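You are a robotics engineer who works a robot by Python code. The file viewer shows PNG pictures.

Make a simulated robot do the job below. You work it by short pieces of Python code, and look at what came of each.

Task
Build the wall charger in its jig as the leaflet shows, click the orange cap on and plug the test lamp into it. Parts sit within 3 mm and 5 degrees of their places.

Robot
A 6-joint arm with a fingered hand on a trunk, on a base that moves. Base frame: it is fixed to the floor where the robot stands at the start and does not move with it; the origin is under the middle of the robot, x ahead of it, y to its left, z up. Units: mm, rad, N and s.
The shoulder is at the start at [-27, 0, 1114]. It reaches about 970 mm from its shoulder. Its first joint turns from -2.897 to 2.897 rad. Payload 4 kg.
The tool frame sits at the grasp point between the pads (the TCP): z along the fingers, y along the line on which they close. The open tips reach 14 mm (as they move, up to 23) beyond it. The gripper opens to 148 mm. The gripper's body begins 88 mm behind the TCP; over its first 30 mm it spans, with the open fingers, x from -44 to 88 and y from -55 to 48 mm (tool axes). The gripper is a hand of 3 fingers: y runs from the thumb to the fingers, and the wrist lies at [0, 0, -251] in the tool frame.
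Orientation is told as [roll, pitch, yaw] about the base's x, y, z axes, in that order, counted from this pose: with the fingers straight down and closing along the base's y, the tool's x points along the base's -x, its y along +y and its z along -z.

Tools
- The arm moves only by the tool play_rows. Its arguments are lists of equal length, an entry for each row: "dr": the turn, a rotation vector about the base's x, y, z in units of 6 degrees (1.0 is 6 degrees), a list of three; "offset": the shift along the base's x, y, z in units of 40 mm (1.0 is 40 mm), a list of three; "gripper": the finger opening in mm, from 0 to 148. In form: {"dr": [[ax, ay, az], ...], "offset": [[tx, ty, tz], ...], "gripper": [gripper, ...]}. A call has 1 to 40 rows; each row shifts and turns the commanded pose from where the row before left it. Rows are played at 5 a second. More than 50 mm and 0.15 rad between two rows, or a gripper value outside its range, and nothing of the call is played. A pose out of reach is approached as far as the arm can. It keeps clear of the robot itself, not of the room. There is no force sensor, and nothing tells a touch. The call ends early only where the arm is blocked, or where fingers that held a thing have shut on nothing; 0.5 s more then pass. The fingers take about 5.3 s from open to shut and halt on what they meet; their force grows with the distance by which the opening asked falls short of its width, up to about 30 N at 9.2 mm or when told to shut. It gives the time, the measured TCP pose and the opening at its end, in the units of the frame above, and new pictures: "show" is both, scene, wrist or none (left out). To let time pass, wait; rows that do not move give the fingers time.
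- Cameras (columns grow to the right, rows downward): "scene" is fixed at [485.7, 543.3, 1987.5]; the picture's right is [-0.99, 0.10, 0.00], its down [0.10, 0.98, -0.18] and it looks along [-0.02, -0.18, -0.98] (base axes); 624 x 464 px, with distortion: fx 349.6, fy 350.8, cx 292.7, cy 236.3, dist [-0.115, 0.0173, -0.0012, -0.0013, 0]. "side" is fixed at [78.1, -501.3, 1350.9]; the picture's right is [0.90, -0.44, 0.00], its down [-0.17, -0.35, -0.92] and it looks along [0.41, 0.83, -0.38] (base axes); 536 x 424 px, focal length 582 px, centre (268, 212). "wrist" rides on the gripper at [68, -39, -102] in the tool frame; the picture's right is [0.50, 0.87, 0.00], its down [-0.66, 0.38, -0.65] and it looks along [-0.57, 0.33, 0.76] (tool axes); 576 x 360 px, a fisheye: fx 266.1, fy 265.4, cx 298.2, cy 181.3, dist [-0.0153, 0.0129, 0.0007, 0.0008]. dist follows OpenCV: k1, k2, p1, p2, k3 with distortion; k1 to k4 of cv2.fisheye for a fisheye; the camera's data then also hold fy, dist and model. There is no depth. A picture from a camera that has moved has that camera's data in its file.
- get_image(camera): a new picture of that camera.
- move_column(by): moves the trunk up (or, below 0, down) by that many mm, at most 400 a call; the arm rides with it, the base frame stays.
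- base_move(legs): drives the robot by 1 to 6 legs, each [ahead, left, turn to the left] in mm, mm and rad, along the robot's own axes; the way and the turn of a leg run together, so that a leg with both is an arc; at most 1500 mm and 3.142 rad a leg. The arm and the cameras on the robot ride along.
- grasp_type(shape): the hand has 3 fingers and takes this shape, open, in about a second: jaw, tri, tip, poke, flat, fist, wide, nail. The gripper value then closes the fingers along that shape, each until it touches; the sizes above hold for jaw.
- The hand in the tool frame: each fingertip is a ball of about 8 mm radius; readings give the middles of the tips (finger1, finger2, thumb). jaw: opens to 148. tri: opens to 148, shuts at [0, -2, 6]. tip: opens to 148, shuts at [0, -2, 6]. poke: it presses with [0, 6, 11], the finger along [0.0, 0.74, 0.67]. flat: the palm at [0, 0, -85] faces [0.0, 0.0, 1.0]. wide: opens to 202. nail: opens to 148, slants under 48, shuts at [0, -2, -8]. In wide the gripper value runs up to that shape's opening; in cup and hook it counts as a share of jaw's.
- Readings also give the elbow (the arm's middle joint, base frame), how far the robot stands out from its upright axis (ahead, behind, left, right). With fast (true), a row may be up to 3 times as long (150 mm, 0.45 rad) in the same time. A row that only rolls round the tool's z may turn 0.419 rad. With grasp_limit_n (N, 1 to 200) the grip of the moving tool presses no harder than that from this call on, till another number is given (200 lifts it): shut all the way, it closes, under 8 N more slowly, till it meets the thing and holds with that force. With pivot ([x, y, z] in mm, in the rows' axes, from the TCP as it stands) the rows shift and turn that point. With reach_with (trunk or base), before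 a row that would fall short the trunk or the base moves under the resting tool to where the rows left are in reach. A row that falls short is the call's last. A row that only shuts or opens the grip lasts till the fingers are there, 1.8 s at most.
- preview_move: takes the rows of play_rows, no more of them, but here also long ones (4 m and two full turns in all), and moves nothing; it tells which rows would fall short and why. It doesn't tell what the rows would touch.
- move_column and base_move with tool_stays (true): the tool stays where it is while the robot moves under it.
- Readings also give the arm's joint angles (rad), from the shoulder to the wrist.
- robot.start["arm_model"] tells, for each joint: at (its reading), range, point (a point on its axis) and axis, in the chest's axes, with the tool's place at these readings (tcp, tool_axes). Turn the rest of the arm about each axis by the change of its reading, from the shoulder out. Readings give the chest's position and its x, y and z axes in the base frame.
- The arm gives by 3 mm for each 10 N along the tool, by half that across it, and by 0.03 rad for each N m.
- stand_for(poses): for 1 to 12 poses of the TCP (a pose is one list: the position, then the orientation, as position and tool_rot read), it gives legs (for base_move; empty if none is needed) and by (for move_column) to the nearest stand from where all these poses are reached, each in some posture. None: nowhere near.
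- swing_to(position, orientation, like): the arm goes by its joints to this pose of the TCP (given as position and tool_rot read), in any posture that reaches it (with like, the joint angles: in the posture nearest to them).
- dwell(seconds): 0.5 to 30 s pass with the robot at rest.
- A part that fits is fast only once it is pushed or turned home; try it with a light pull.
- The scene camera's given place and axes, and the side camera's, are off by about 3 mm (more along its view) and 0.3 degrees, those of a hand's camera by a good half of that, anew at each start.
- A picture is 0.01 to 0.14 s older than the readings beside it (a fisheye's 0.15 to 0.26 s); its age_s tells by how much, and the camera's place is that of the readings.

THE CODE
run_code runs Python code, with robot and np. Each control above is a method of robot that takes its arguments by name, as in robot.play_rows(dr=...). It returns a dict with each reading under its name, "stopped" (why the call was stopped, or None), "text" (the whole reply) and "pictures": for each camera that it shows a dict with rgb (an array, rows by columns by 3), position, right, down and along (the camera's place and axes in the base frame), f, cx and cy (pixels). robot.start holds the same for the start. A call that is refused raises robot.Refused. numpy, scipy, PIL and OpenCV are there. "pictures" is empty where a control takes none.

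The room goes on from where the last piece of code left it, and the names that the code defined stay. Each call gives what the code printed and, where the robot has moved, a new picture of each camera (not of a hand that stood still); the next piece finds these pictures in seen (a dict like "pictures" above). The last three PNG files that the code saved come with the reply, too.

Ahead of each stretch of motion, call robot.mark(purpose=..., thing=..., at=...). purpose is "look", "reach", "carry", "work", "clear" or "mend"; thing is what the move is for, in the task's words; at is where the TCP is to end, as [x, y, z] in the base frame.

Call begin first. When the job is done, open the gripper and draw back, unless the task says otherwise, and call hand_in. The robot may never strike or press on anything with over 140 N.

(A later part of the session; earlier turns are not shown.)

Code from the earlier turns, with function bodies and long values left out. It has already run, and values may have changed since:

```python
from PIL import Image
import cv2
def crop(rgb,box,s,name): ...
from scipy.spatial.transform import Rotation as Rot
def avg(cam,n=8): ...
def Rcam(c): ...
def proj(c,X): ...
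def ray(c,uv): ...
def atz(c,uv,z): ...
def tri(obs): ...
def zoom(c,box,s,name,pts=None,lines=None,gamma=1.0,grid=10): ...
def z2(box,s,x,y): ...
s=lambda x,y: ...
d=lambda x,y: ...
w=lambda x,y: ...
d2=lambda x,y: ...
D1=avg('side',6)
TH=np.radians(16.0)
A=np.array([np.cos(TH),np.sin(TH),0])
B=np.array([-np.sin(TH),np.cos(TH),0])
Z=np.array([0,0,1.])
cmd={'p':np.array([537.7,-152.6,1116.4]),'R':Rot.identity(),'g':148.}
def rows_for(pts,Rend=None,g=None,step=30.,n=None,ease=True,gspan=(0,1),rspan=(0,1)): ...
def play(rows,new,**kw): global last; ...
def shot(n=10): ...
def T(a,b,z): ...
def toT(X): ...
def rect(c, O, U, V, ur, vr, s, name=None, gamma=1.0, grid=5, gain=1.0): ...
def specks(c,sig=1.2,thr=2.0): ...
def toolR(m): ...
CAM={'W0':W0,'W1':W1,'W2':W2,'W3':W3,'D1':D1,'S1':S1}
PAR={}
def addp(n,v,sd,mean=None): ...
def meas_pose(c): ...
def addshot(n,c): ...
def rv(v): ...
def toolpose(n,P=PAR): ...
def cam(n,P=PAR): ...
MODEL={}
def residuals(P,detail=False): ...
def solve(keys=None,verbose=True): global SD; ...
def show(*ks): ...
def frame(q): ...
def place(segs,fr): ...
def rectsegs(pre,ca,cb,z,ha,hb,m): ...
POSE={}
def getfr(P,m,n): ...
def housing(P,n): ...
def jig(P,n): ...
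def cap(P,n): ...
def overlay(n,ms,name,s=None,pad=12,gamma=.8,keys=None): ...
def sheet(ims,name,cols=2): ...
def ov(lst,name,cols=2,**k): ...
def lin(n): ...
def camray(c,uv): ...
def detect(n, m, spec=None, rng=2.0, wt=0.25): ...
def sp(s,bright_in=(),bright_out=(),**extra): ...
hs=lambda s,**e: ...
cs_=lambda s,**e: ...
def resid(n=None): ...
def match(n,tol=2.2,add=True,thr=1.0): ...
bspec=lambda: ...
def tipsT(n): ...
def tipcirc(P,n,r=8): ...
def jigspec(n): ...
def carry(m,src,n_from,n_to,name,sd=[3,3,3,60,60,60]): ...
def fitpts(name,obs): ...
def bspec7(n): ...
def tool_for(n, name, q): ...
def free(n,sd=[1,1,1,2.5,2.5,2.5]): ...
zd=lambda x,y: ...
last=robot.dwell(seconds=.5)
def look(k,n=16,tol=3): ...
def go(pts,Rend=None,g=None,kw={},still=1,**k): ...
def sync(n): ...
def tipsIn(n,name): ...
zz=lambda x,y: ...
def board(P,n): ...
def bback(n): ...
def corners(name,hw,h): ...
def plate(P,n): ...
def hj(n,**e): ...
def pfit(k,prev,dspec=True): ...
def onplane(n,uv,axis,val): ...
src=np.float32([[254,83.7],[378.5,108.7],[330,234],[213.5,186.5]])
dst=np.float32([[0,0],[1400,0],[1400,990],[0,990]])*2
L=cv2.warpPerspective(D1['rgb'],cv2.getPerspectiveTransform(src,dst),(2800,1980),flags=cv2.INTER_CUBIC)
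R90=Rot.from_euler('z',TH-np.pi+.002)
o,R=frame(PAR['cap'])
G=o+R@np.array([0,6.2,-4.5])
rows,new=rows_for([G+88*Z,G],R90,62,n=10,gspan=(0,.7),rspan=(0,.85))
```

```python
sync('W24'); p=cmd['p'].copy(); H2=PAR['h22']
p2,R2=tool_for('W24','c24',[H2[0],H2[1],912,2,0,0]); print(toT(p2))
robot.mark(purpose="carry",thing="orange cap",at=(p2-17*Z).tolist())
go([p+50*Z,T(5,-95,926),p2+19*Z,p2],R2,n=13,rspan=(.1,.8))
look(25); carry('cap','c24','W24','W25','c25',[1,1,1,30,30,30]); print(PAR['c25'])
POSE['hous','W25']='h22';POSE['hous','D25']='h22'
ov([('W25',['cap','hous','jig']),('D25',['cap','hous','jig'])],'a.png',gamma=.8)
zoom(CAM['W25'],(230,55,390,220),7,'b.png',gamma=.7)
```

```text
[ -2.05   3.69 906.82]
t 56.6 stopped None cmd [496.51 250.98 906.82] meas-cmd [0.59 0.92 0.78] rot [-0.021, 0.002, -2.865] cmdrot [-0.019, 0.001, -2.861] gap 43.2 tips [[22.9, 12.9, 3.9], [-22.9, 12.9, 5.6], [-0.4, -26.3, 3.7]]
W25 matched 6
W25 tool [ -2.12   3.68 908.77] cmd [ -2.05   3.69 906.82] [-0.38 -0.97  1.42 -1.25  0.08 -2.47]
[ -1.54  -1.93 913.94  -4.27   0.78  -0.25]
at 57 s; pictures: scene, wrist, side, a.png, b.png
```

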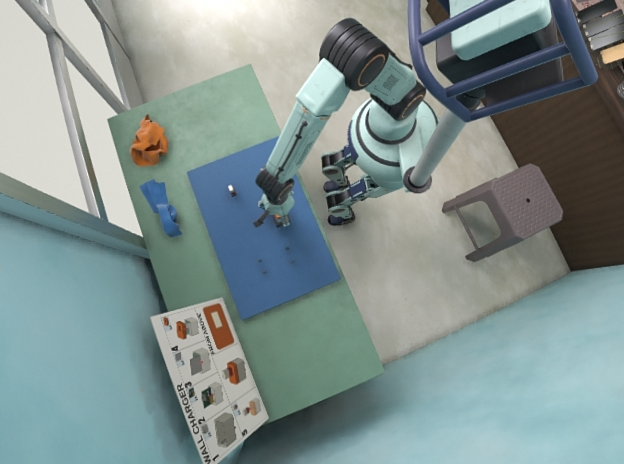

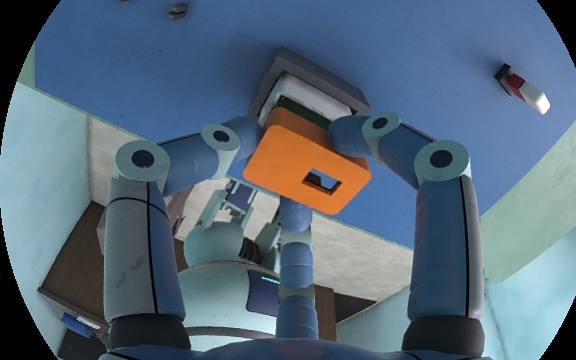

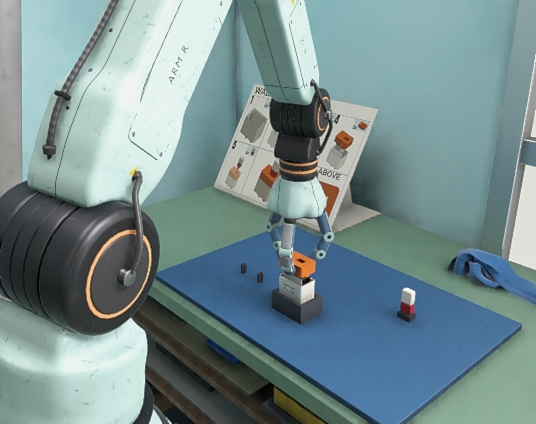

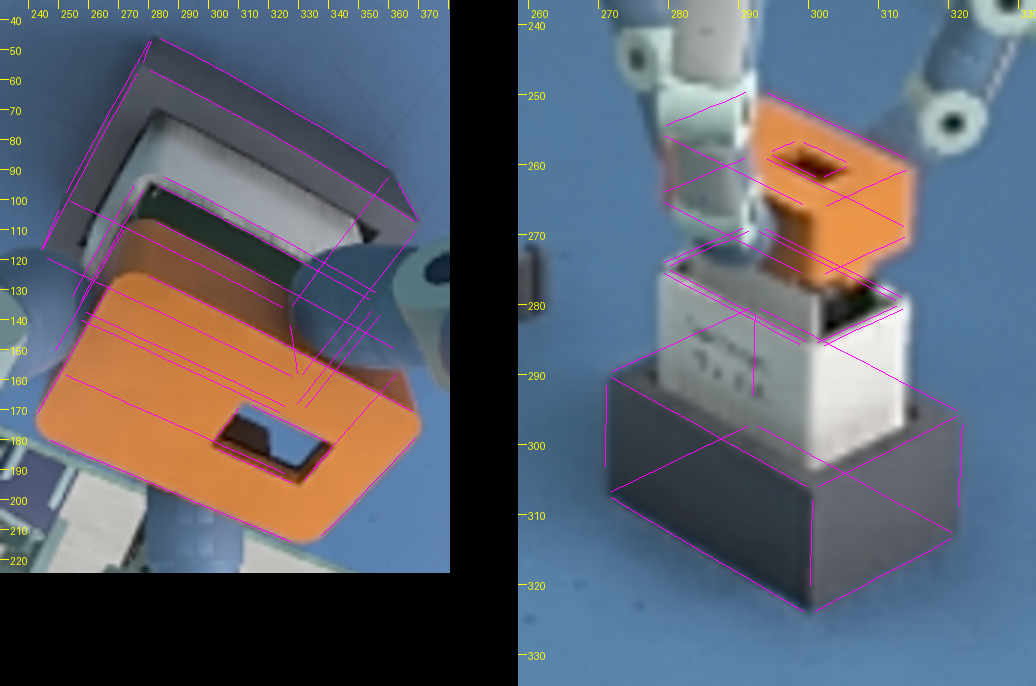

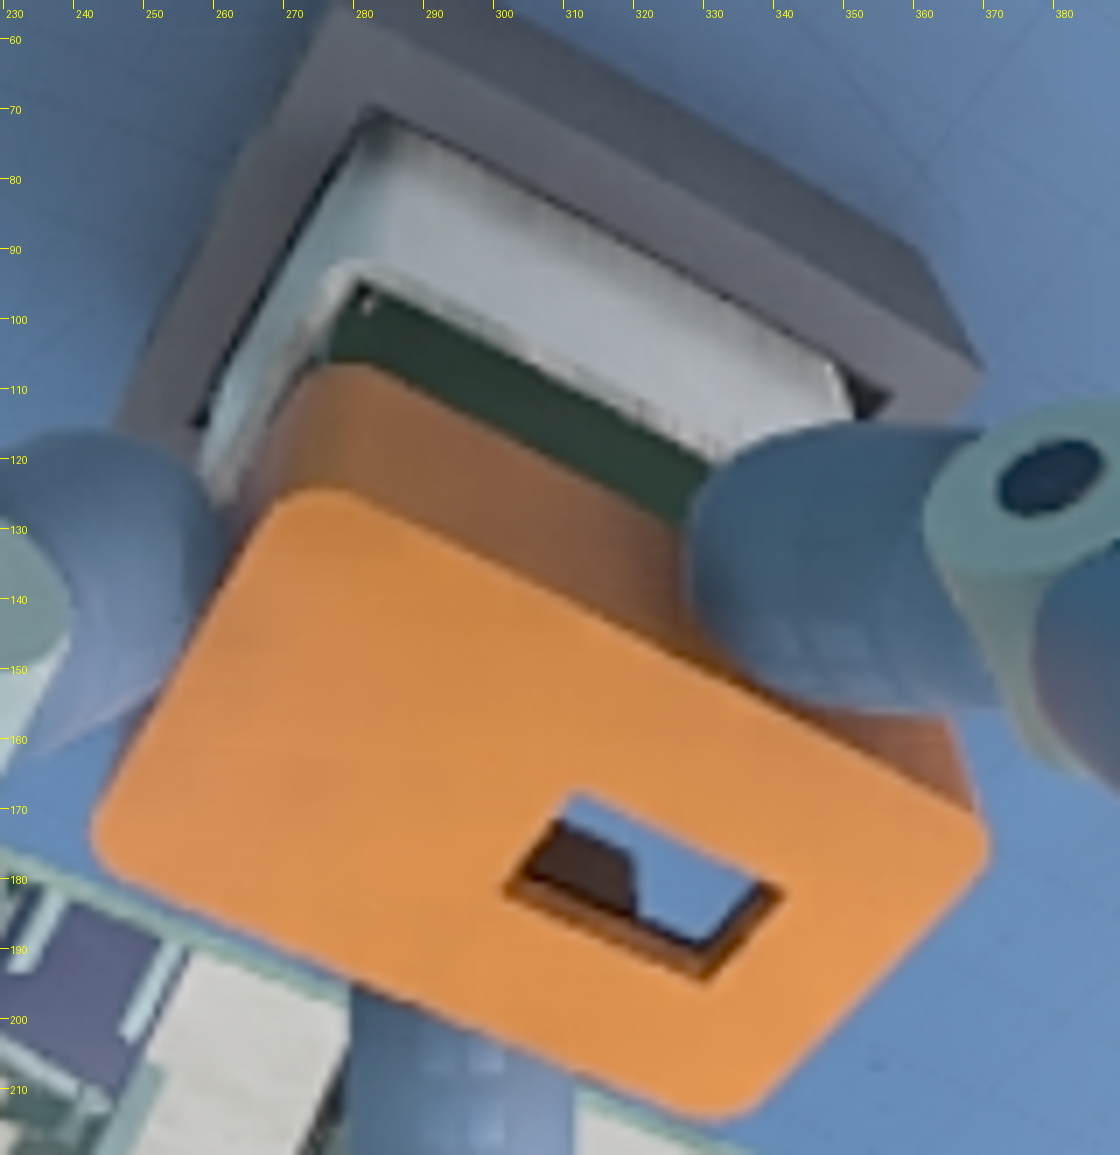

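```python
def jb(n):
    detect(n,'jig',sp('tL tB bB',tL=dict(t=(.15,1))),rng=2); solve([n],False)
jb('W25')
for n in ('W23','W24'):
    POSE['hous',n]='h22'; POSE['plate',n]='p22'
    detect(n,'jig',sp('tR tB tF',tB=dict(t=(0,.5)),tF=dict(t=(0,.15))),rng=2.5); solve([n],False)
    detect(n,'hous',hs('iR iB oF',iB=dict(t=(0,.15)),oF=dict(t=(0,.1)),iR=dict(t=(.3,1))),rng=2.5)
detect('W25','hous',hs('iB iL',iB=dict(t=(.35,1)),iL=dict(t=(.85,1.03))),rng=1.8)
for rr in (2,1.3): detect('W25','cap',cs_('tF tB tL tR hF hR bB',bB=dict(ch=[1,0,-1],pol=-A,t=(.45,1))),rng=rr); solve(['c25','h22','W25'],False)
show('c25','h22','W25','W23','W24'); resid('W25'); resid('W24')
def rel(name,hn,z=-18):
    o,R=frame(PAR[name]); oh,Rh=frame(PAR[hn]); print('rel',Rh.T@(o+R@[0,0,z]-oh),Rot.from_matrix(Rh.T@R).as_rotvec()*1000)
rel('c25','h22')
c=cam('W23'); zoom(c,(0,90,60,190),9,'a.png',lines=list(MODEL['plate'](PAR,'W23').values())+list(MODEL['hous'](PAR,'W23').values()),gamma=.7)
```

```text
c25 [ -1.76  -2.23 913.92  -1.18  -1.33  -0.4 ] +- [0.17 0.13 0.29 3.44 5.47 3.91]
h22 [ -1.46  -2.   876.73   1.13  -2.34   3.48] +- [0.05 0.1  0.12 3.17 6.89 3.7 ]
W25 [-0.52 -1.32  1.4  -0.07 -0.72 -2.01] +- [0.13 0.1  0.22 1.11 1.17 0.63]
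W23 [ 0.06 -0.6  -0.54  2.91  0.81 -2.6 ] +- None
W24 [-0.27 -1.17 -0.48  0.37 -0.2  -1.13] +- None
('sp', 'W25') [ 0.17 -0.06  0.07 -0.14 -0.05  0.05 -0.    0.2  -0.18 -0.23 -0.28 -0.27]
('W25', 'jig', 'tL') [-1.24  0.36 -0.33 -0.43  0.07]
('W25', 'jig', 'tB') [ 0.1   0.08 -0.04 -0.16 -0.18]
('W25', 'jig', 'bB') [ 0.07  0.05  0.04  0.03 -0.09]
('W25', 'hous', 'iB') [ 0.21  0.1   0.09 -0.02]
('W25', 'hous', 'iL') [0.3]
('W25', 'cap', 'tF') [ 0.17  0.07 -0.02 -0.02 -0.01]
('W25', 'cap', 'tB') [-0.01  0.   -0.09  0.12  0.03]
('W25', 'cap', 'tL') [-0.18  0.03  0.13 -0.06]
('W25', 'cap', 'tR') [ 0.   0.   0.1 -0. ]
('W25', 'cap', 'hF') [-0.01 -0.01]
('W25', 'cap', 'hR') [0.01]
('W25', 'cap', 'bB') [-0.13 -0.02 -0.02 -0.01]
('sp', 'W24') [ 0.1   0.02  0.07 -0.14  0.05  0.07 -0.05  0.06]
('W24', 'cap', 'tF') [-0.01 -0.    0.01  0.01  0.02]
('W24', 'cap', 'tB') [ 0.01  0.12 -0.07  0.05 -0.04]
('W24', 'cap', 'tL') [-0.13  0.09  0.1  -0.09]
('W24', 'cap', 'tR') [0.   0.01 0.02 0.02]
('W24', 'cap', 'hF') [ 0.   -0.09]
('W24', 'cap', 'hL') [-0.09]
('W24', 'cap', 'hR') [0.11]
('W24', 'cap', 'hB') [-0.09  0.12]
('W24', 'jig', 'tR') [ 0.05  0.15 -0.04 -0.04 -0.04]
('W24', 'jig', 'tB') [ 0.12  0.03 -0.05 -0.05 -0.13]
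('W24', 'jig', 'tF') [0.08]
('W24', 'hous', 'iR') [0.15 0.12 0.01]
('W24', 'hous', 'iB') [0.11]
('W24', 'hous', 'oF') [0.41]
rel [-0.37 -0.3  19.18] [ 1.01 -3.88 -2.32]
at 57 s; pictures: a.png
```

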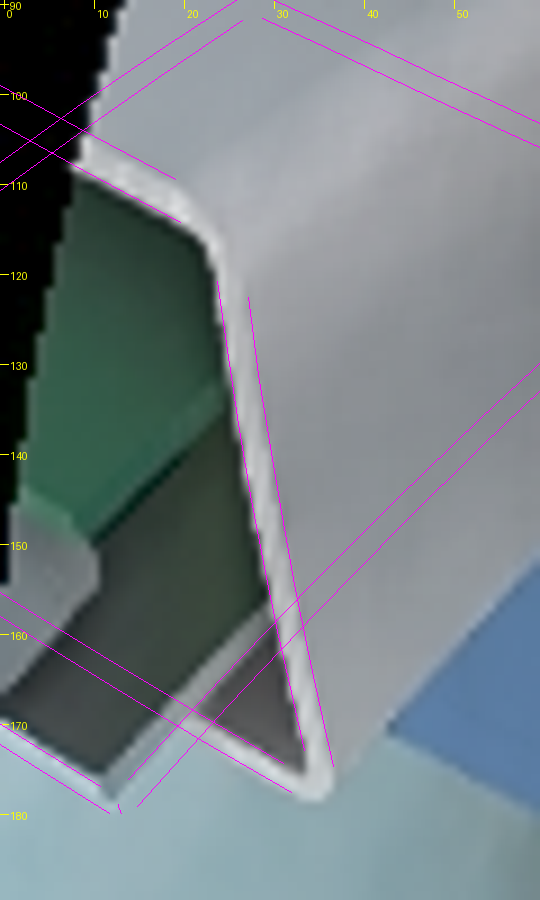

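```python
sync('W25'); go([cmd['p']+.35*A+.3*B-11.5*Z],n=4)
def cfit(k,prev,hp,hspec=True):
    w='W%d'%k; jb(w); carry('cap','c%d'%prev,'W%d'%prev,w,'c%d'%k,[1,1,2,30,40,40]); print(PAR['c%d'%k])
    hn='h%d'%k; addp(hn,PAR[hp],[.5,.5,.1,10,3,3]); POSE['hous',w]=hn; POSE['hous','D%d'%k]=hn
    if hspec: detect(w,'hous',hs('iB iL',iB=dict(t=(.4,1)),iL=dict(t=(.9,1.05))),rng=1.8)
    for rr in (5,2,1.3): detect(w,'cap',cs_('tF tB tL tR hF hR',tF=dict(ch=[1,0,-1]),tR=dict(ch=[1,0,-1])),rng=rr); solve(['c%d'%k,hn],False)
    show('c%d'%k,hn); rel('c%d'%k,hn); print(tipsIn(w,'c%d'%k))
    ov([(w,['cap','hous']),('D%d'%k,['cap','hous'])],'a.png',gamma=.8)
    zoom(CAM[w],(230,65,390,230),5,'/tmp/1.bmp',gamma=.7); zoom(CAM['D%d'%k],(262,245,332,315),10,'/tmp/2.bmp',gamma=.8); sheet([Image.open('/tmp/1.bmp'),Image.open('/tmp/2.bmp')],'b.png')
look(26); cfit(26,25,'h22')
```

```text
t 57.8 stopped None cmd [496.56 250.98 897.25] meas-cmd [ 0.84  0.12 -0.45] rot [-0.023, 0.003, -2.866] cmdrot [-0.021, 0.002, -2.867] gap 43.2 tips [[22.0, 13.5, 4.4], [-22.9, 12.9, 5.6], [-0.5, -26.6, 4.4]]
W26 matched 5
W26 tool [ -1.61   2.66 897.12] cmd [ -2.     3.68 897.25] [-0.14 -1.01  0.37  0.76 -0.9  -1.98]
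[ -1.09  -3.26 902.3   -1.81   2.85  -2.27]
c26 [ -1.31  -4.07 902.49  -5.96  46.15 -17.09] +- [0.22 0.11 0.33 4.34 6.72 5.39]
h26 [ -1.45  -2.6  876.74   0.03  -2.2    3.45] +- [0.11 0.15 0.1  6.7  2.99 3.  ]
rel [ 0.42 -0.66  7.78] [ 48.36 -20.54  -5.93]
[[ 21.47  -7.39 -10.02]
 [-23.44  -6.85 -10.65]
 [ -1.07  32.68 -10.58]]
at 58 s; pictures: scene, wrist, side, a.png, b.png
```

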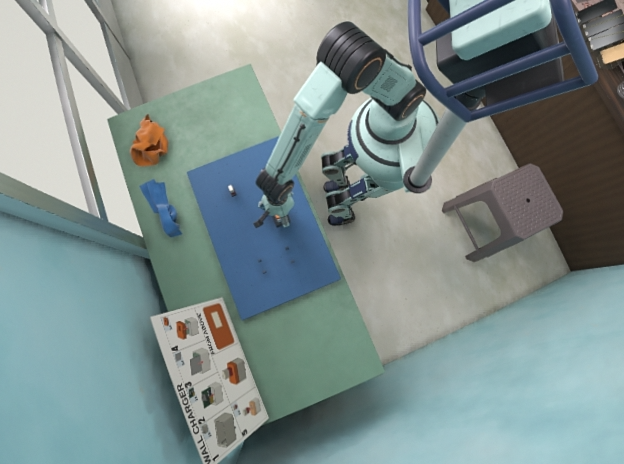

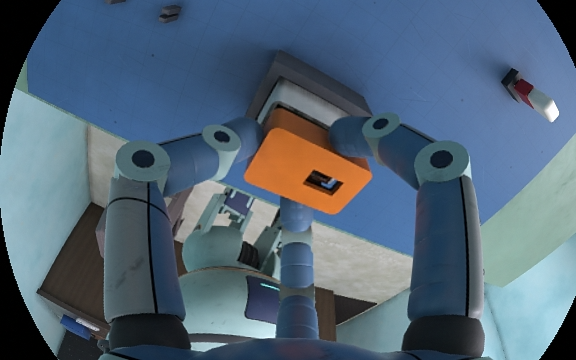

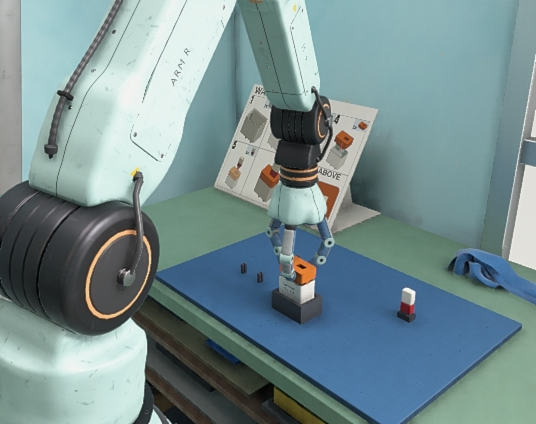

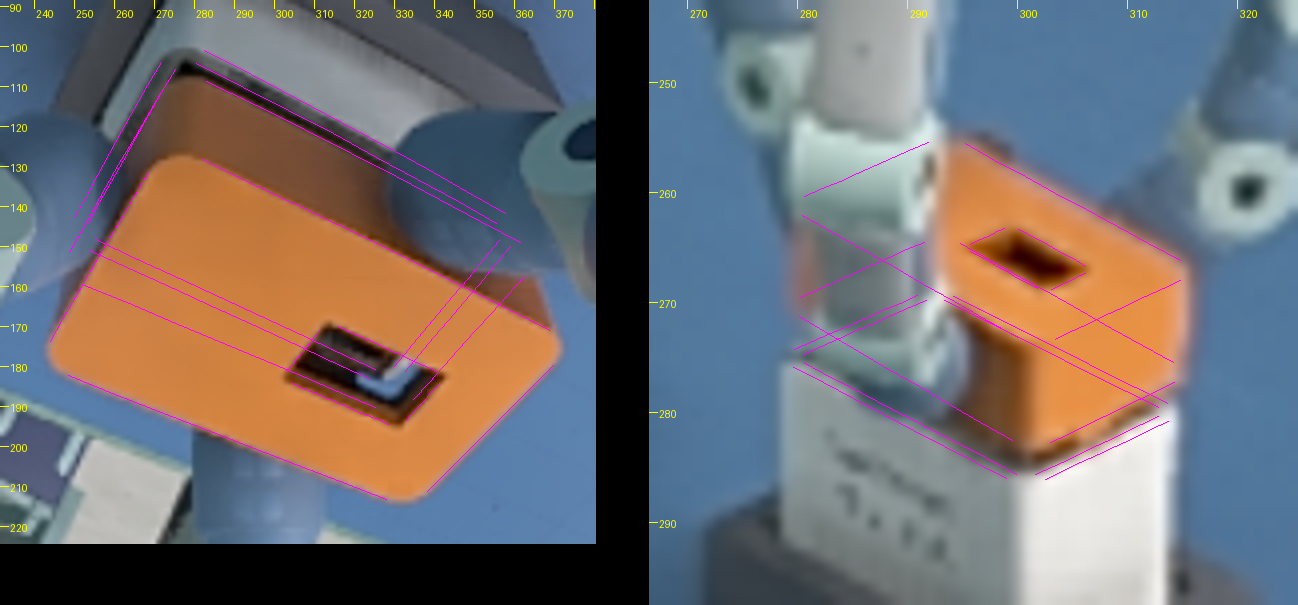

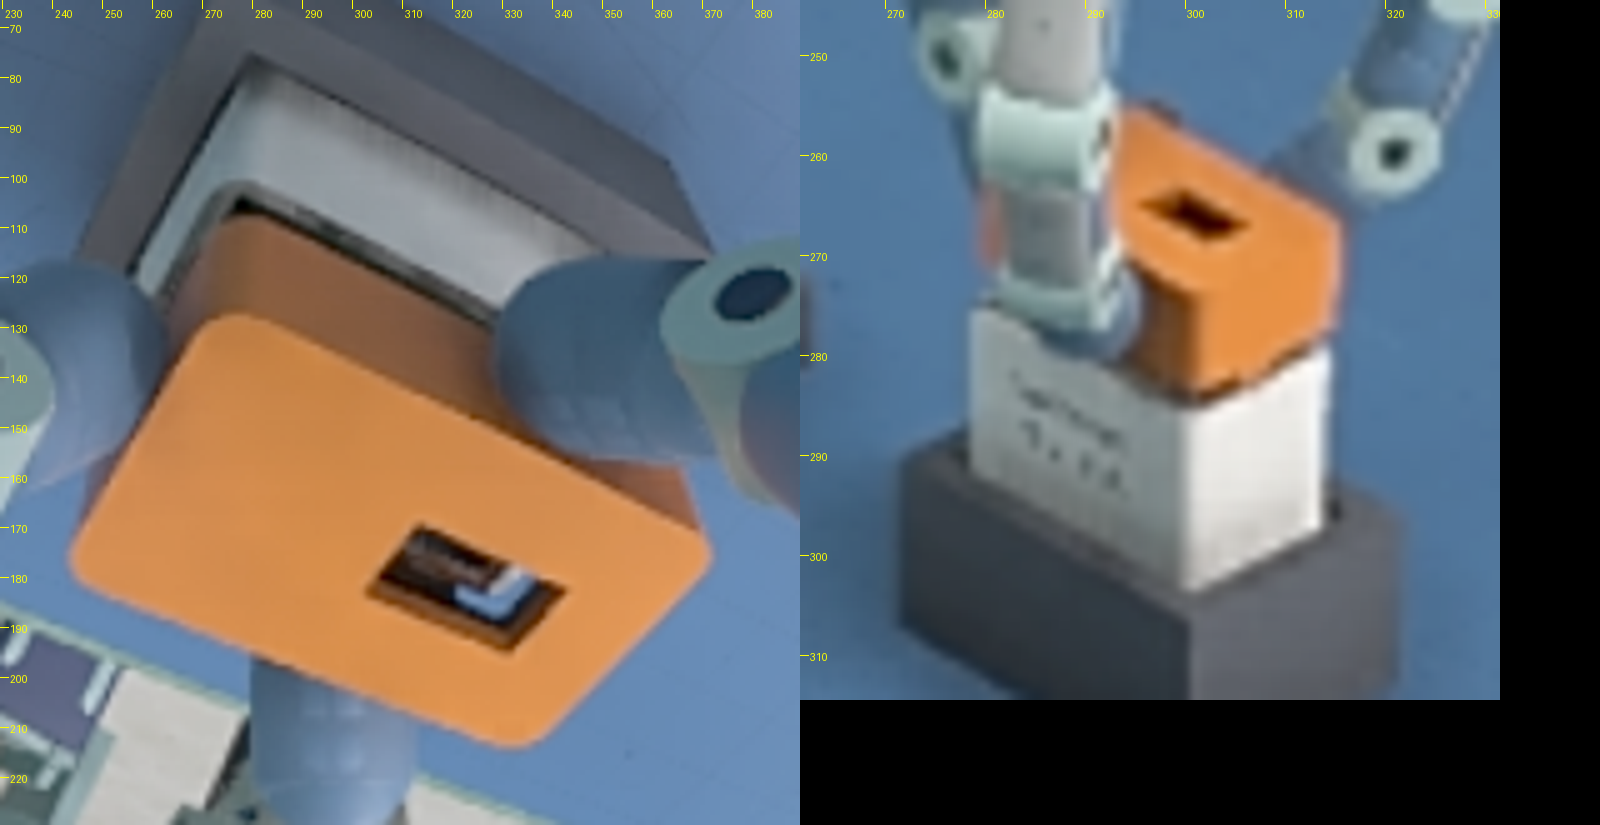

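```python
sync('W26'); p=cmd['p'].copy(); G=p+1.3*B-.3*A+1.8*Z
robot.mark(purpose="mend",thing="orange cap",at=G.tolist())
go([G],n=2)
look(27); cfit(27,26,'h26')
```

```text
t 58.5 stopped None cmd [496.6  250.98 898.95] meas-cmd [ 0.1   1.52 -1.25] rot [-0.02, 0.001, -2.865] cmdrot [-0.025, 0.004, -2.867] gap 42.8 tips [[22.0, 13.5, 4.4], [-22.9, 12.9, 5.6], [-0.4, -27.1, 3.8]]
W27 matched 5
W27 tool [ -1.21   4.   897.36] cmd [ -1.97   3.66 898.95] [ 0.31 -0.65  0.28  1.69 -0.21 -2.85]
[ -0.97  -2.43 902.68  -6.64  44.3  -15.91]
c27 [ -0.91  -2.39 902.62  -9.03  38.62 -10.53] +- [0.22 0.11 0.33 4.32 6.77 5.46]
h27 [ -1.35  -1.92 876.73   2.72  -2.3    3.51] +- [0.21 0.17 0.1  9.16 3.   3.  ]
rel [0.6 0.2 7.9] [ 40.92 -14.08 -11.69]
[[ 21.49  -7.32  -9.88]
 [-23.42  -6.88 -10.75]
 [ -1.04  33.22  -9.74]]
at 58 s; pictures: scene, wrist, side, a.png, b.png
```

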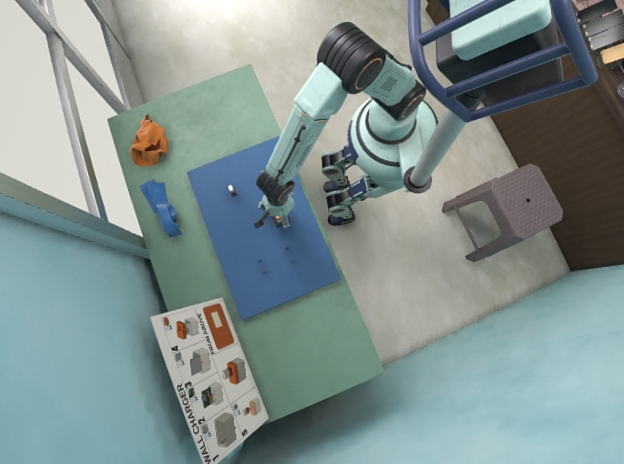

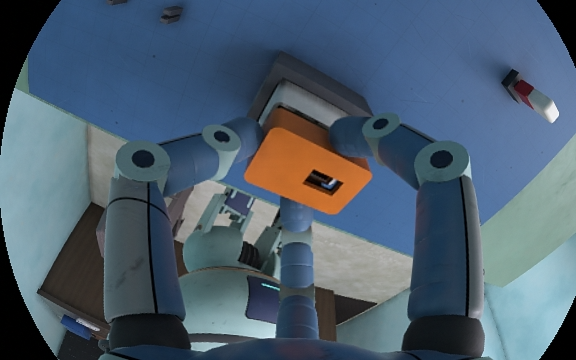

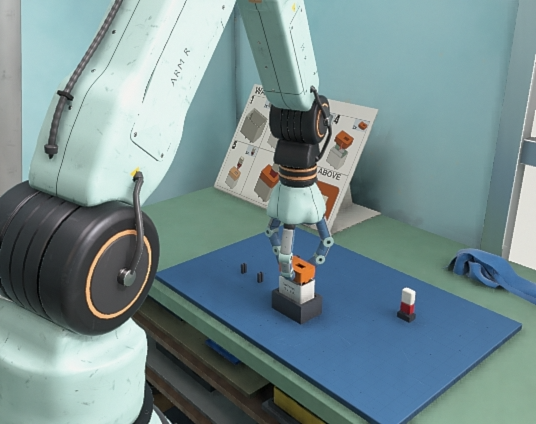

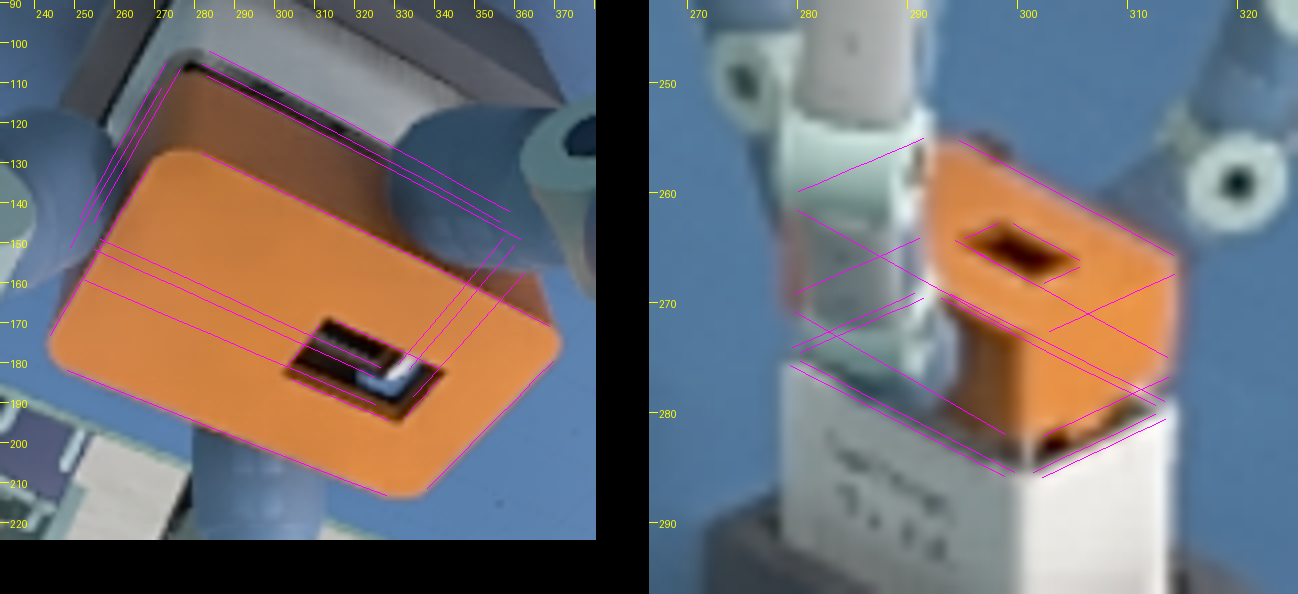

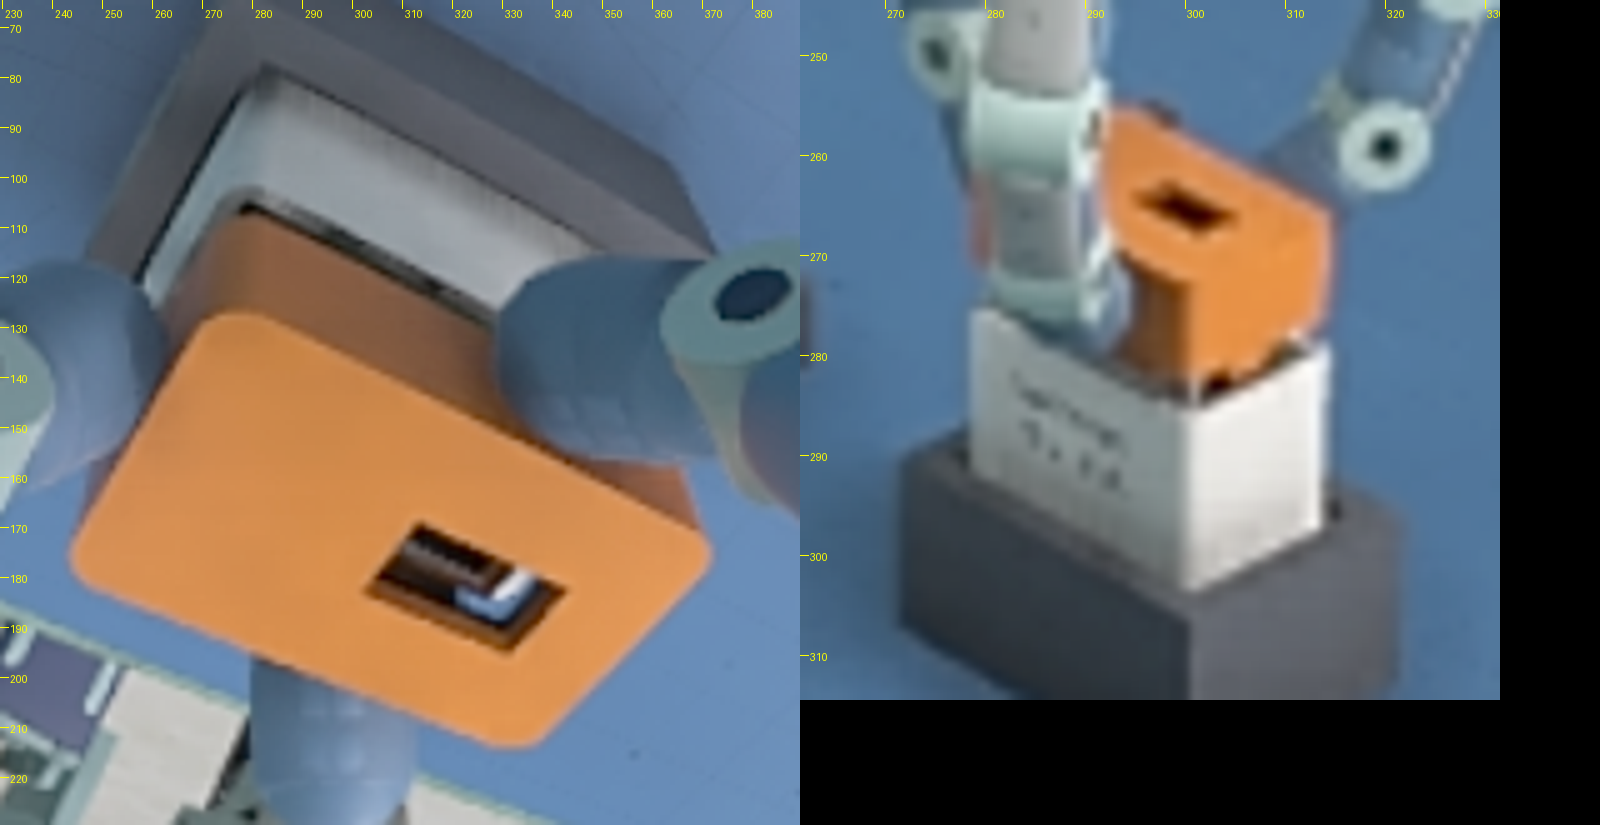

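```python
sync('W27'); H2=PAR['h27']
p2,R2=tool_for('W27','c27',[H2[0]+.1,H2[1]+.45,H2[2]+18+6.6,0,3,0]); p2=p2-1.0*Z; print(toT(p2)-toT(cmd['p']))
robot.mark(purpose="carry",thing="orange cap",at=(p2-6.6*Z).tolist())
go([p2],R2,n=3)
look(28); cfit(28,27,'h27')
```

```text
[-0.45  0.73 -2.51]
t 59.4 stopped None cmd [496.49 252.06 894.83] meas-cmd [ 0.21  0.44 -0.43] rot [0.009, -0.008, -2.856] cmdrot [0.012, -0.008, -2.859] gap 42.8 tips [[23.0, 13.5, 4.8], [-22.2, 12.6, 4.0], [-0.7, -26.5, 4.5]]
W28 matched 5
W28 tool [ -2.68   5.19 894.66] cmd [ -1.78   4.73 894.83] [-0.63 -0.41 -0.08  1.12  0.48 -2.07]
[ -2.17  -0.91 900.09   0.98   7.96   1.03]
c28 [ -1.73  -1.05 900.05  11.93  -3.84  12.73] +- [0.21 0.11 0.31 4.33 6.97 5.52]
h28 [ -1.34  -1.78 876.73   3.31  -2.33   3.53] +- [0.22 0.16 0.1  9.13 3.   3.  ]
rel [-0.63  0.66  5.32] [-1.51  9.19  8.63]
[[ 22.09  -7.3  -10.07]
 [-23.11  -6.05  -9.46]
 [ -1.31  32.88 -10.01]]
at 59 s; pictures: scene, wrist, side, a.png, b.png
```

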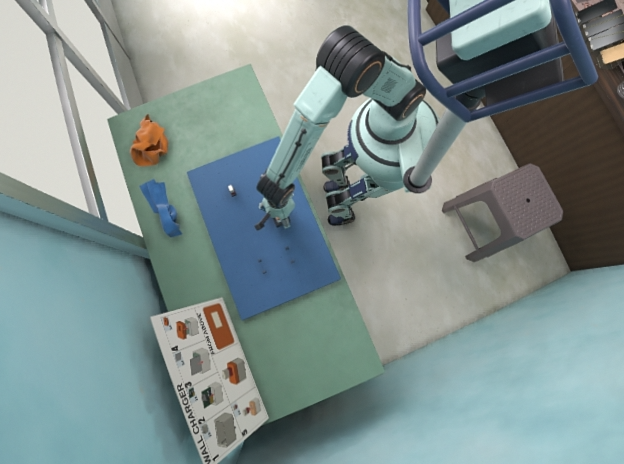

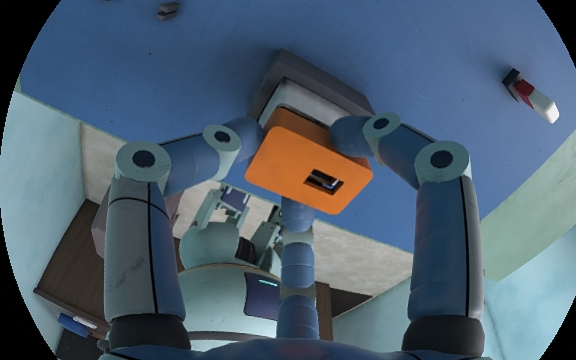

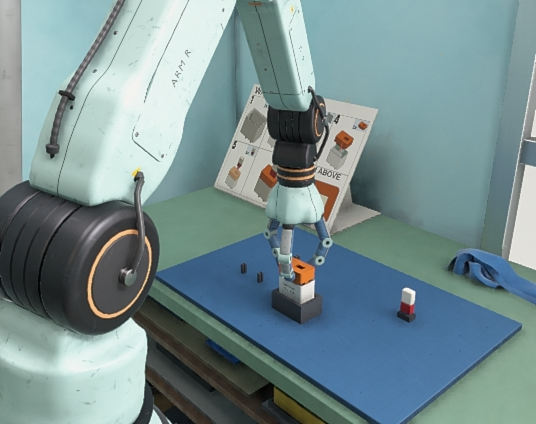

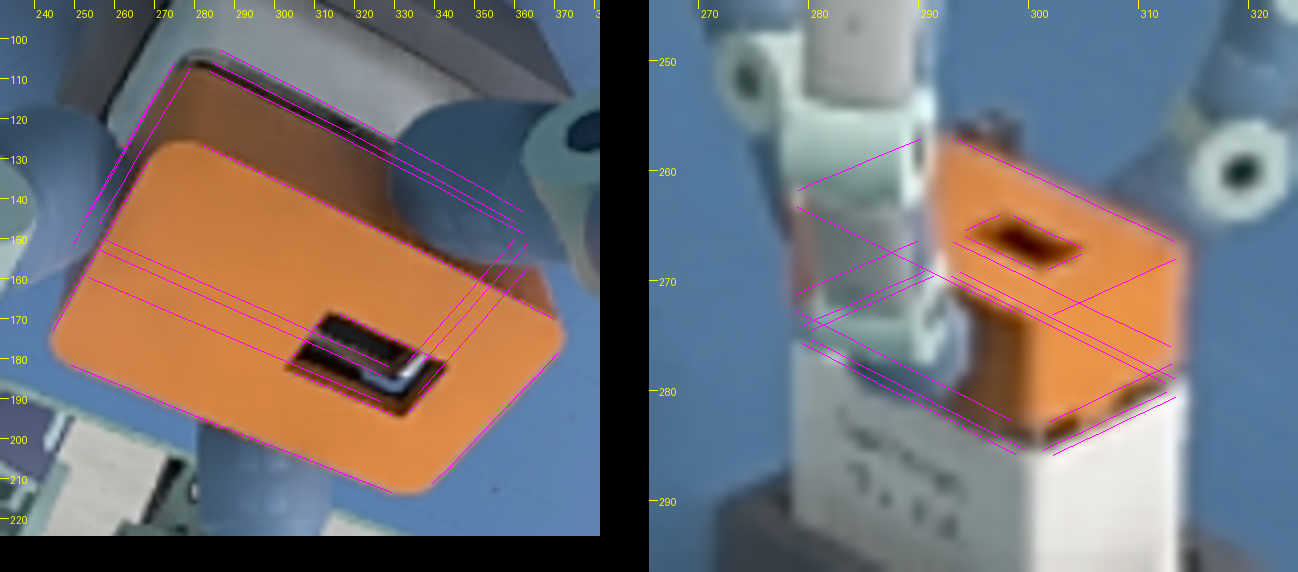

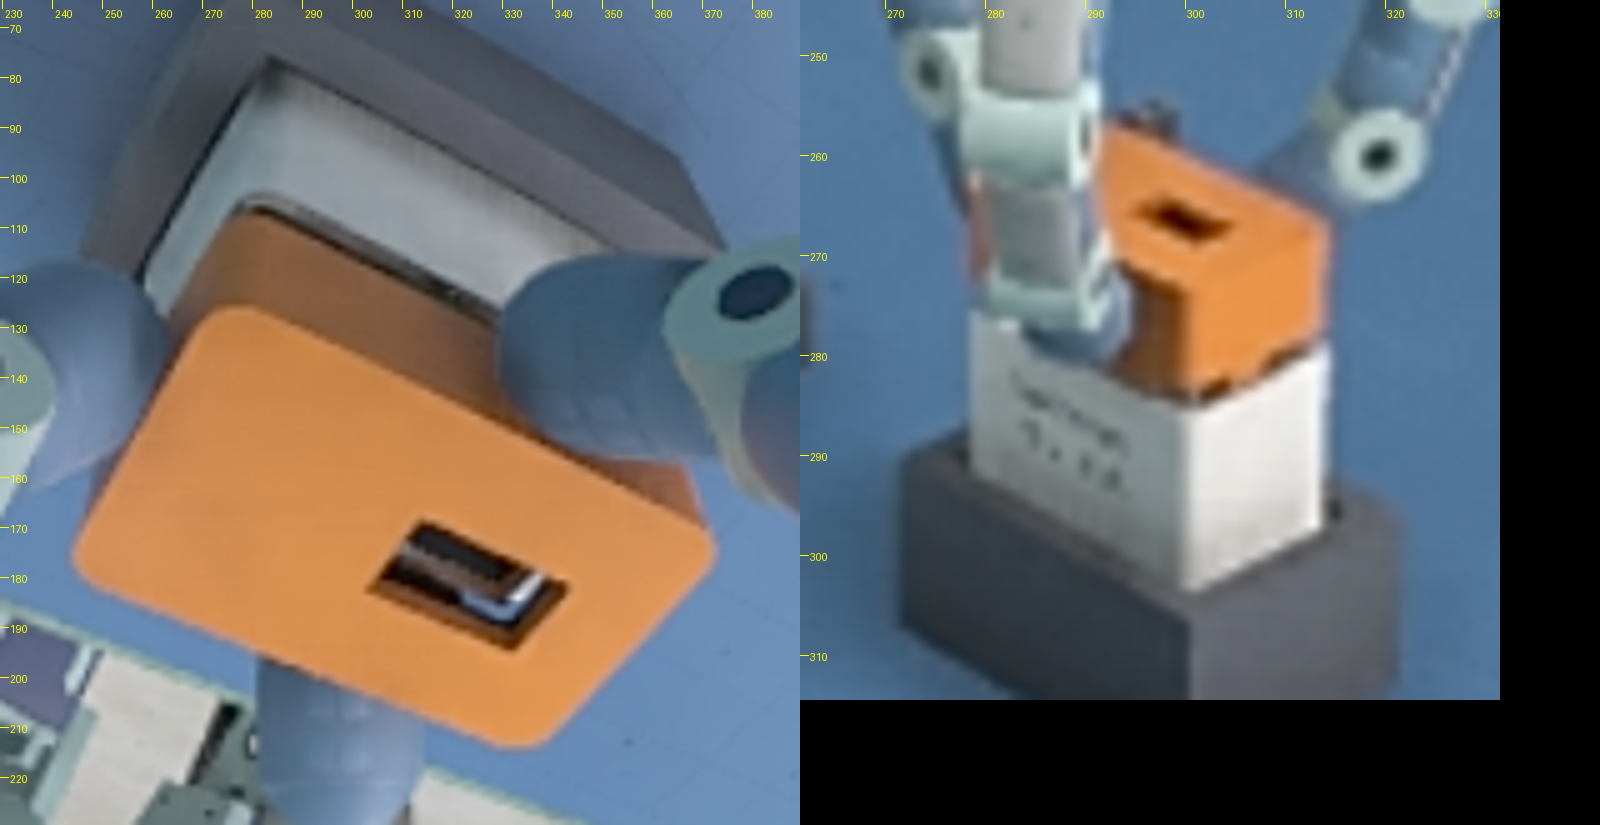

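```python
sync('W28'); p=cmd['p'].copy(); G=p+.6*A-.6*B-7.5*Z
robot.mark(purpose="work",thing="orange cap",at=G.tolist())
go([p+.6*A-.6*B-1*Z,G],n=5)
look(29); cfit(29,28,'h28',False)
```

```text
t 60.8 stopped None cmd [496.18 251.95 887.12] meas-cmd [ 0.12 -1.35  2.78] rot [0.015, -0.011, -2.859] cmdrot [0.007, -0.009, -2.858] gap 43.2 tips [[22.0, 13.0, 4.7], [-22.2, 12.6, 4.0], [-0.7, -26.5, 4.5]]
W29 matched 5
W29 tool [ -1.88   4.42 890.04] cmd [ -2.1    4.72 887.12] [ 0.18  0.26 -0.06  1.07  0.03 -1.03]
[ -1.02  -1.79 895.47  11.94 -11.1   13.52]
c29 [ -1.14  -1.76 896.32   5.42 -14.31  10.65] +- [0.21 0.12 0.31 4.29 6.87 5.47]
h29 [ -1.34  -1.78 876.73   3.31  -2.33   3.53] +- [ 0.5  0.5  0.1 10.   3.   3. ]
rel [ 0.   -0.24  1.6 ] [-11.97   7.14   2.1 ]
[[ 21.24  -6.64 -10.91]
 [-22.96  -6.2  -10.27]
 [ -1.42  32.88 -10.75]]
at 61 s; pictures: scene, wrist, side, a.png, b.png
```

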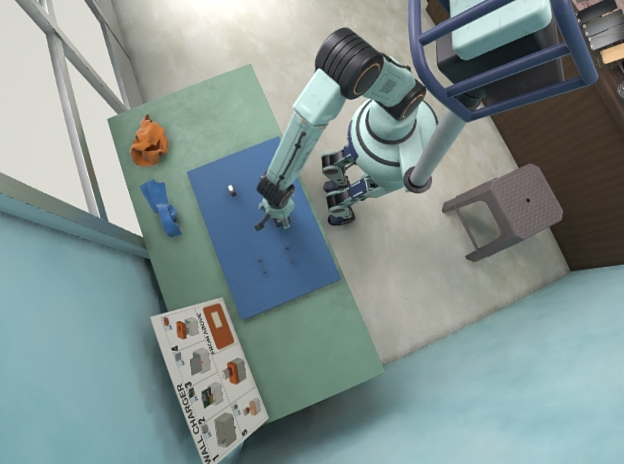

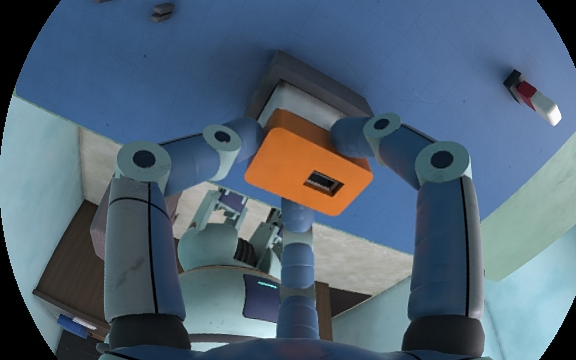

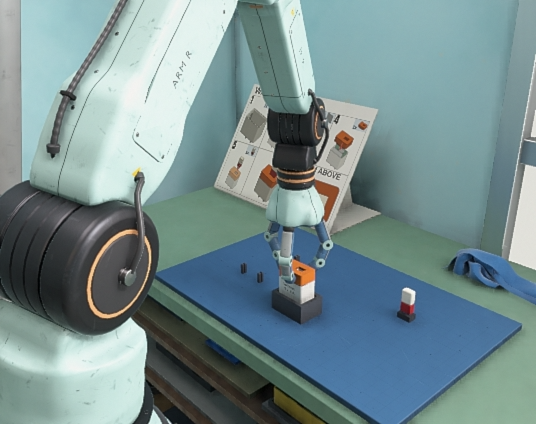

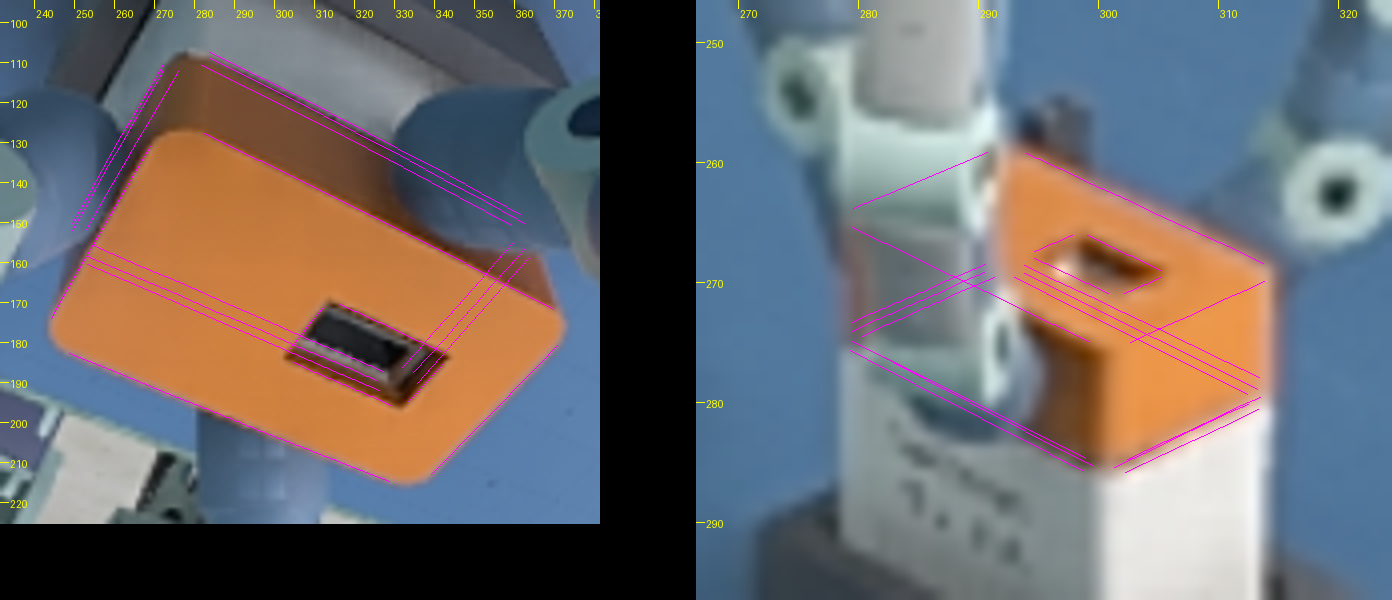

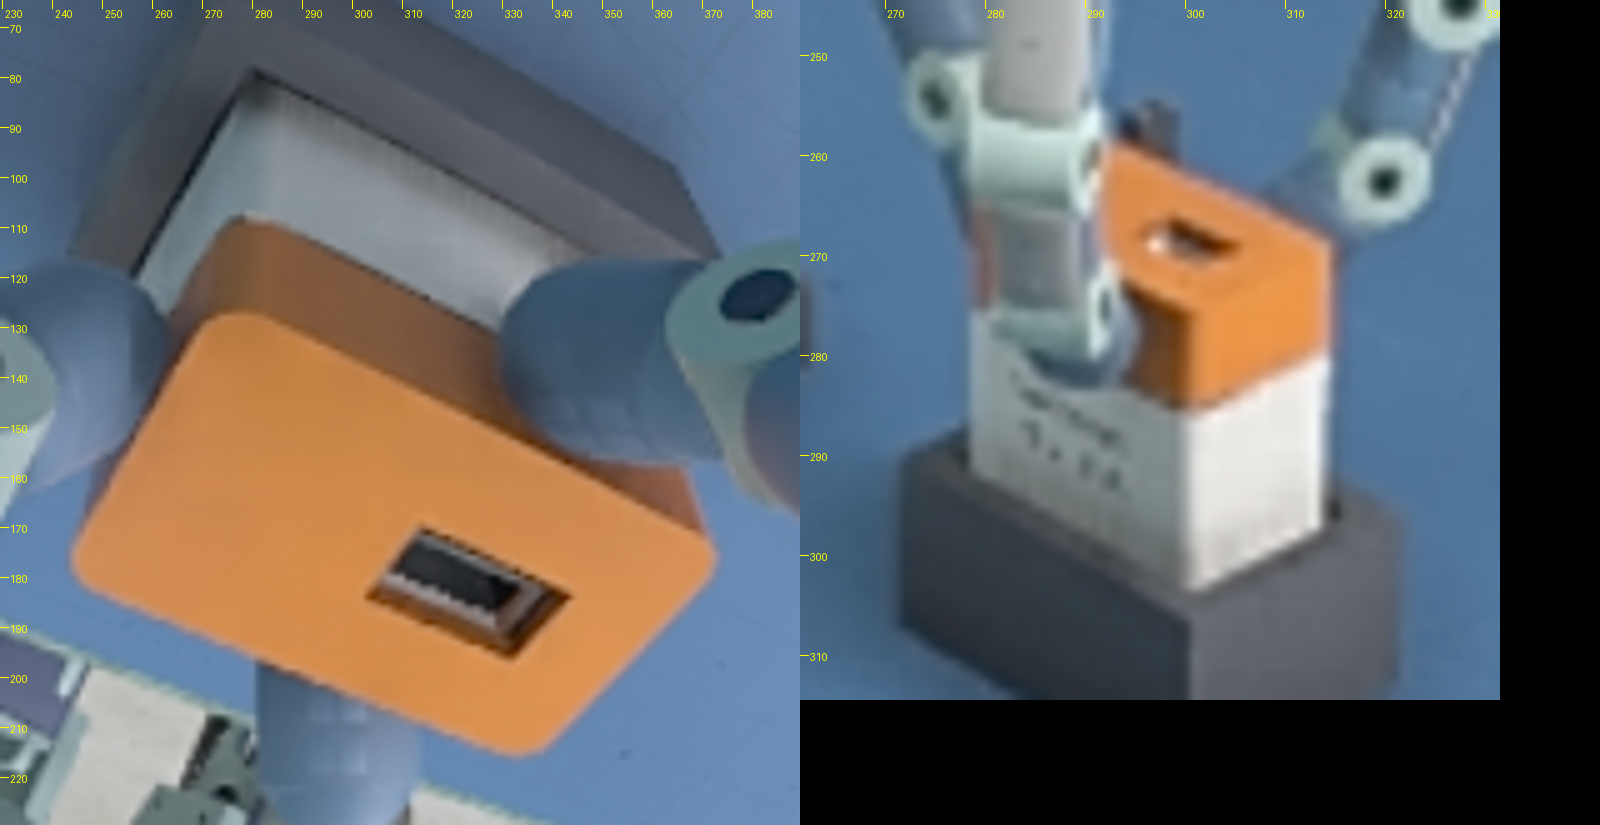

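```python
o,R=frame(PAR['c29'])
ims=[rect(cam('W29'),o+dz*Z,-B,A,(-6,22),(-10,10),26,gamma=.7,grid=2) for dz in (0,-2.5)]
o2,_=frame(PAR['c25'])
ims+=[rect(cam('W25'),o2+dz*Z,-B,A,(-6,22),(-10,10),26,gamma=.7,grid=2) for dz in (0,-2)]
sheet(ims,'a.png')
```

```text
at 61 s; pictures: a.png
```

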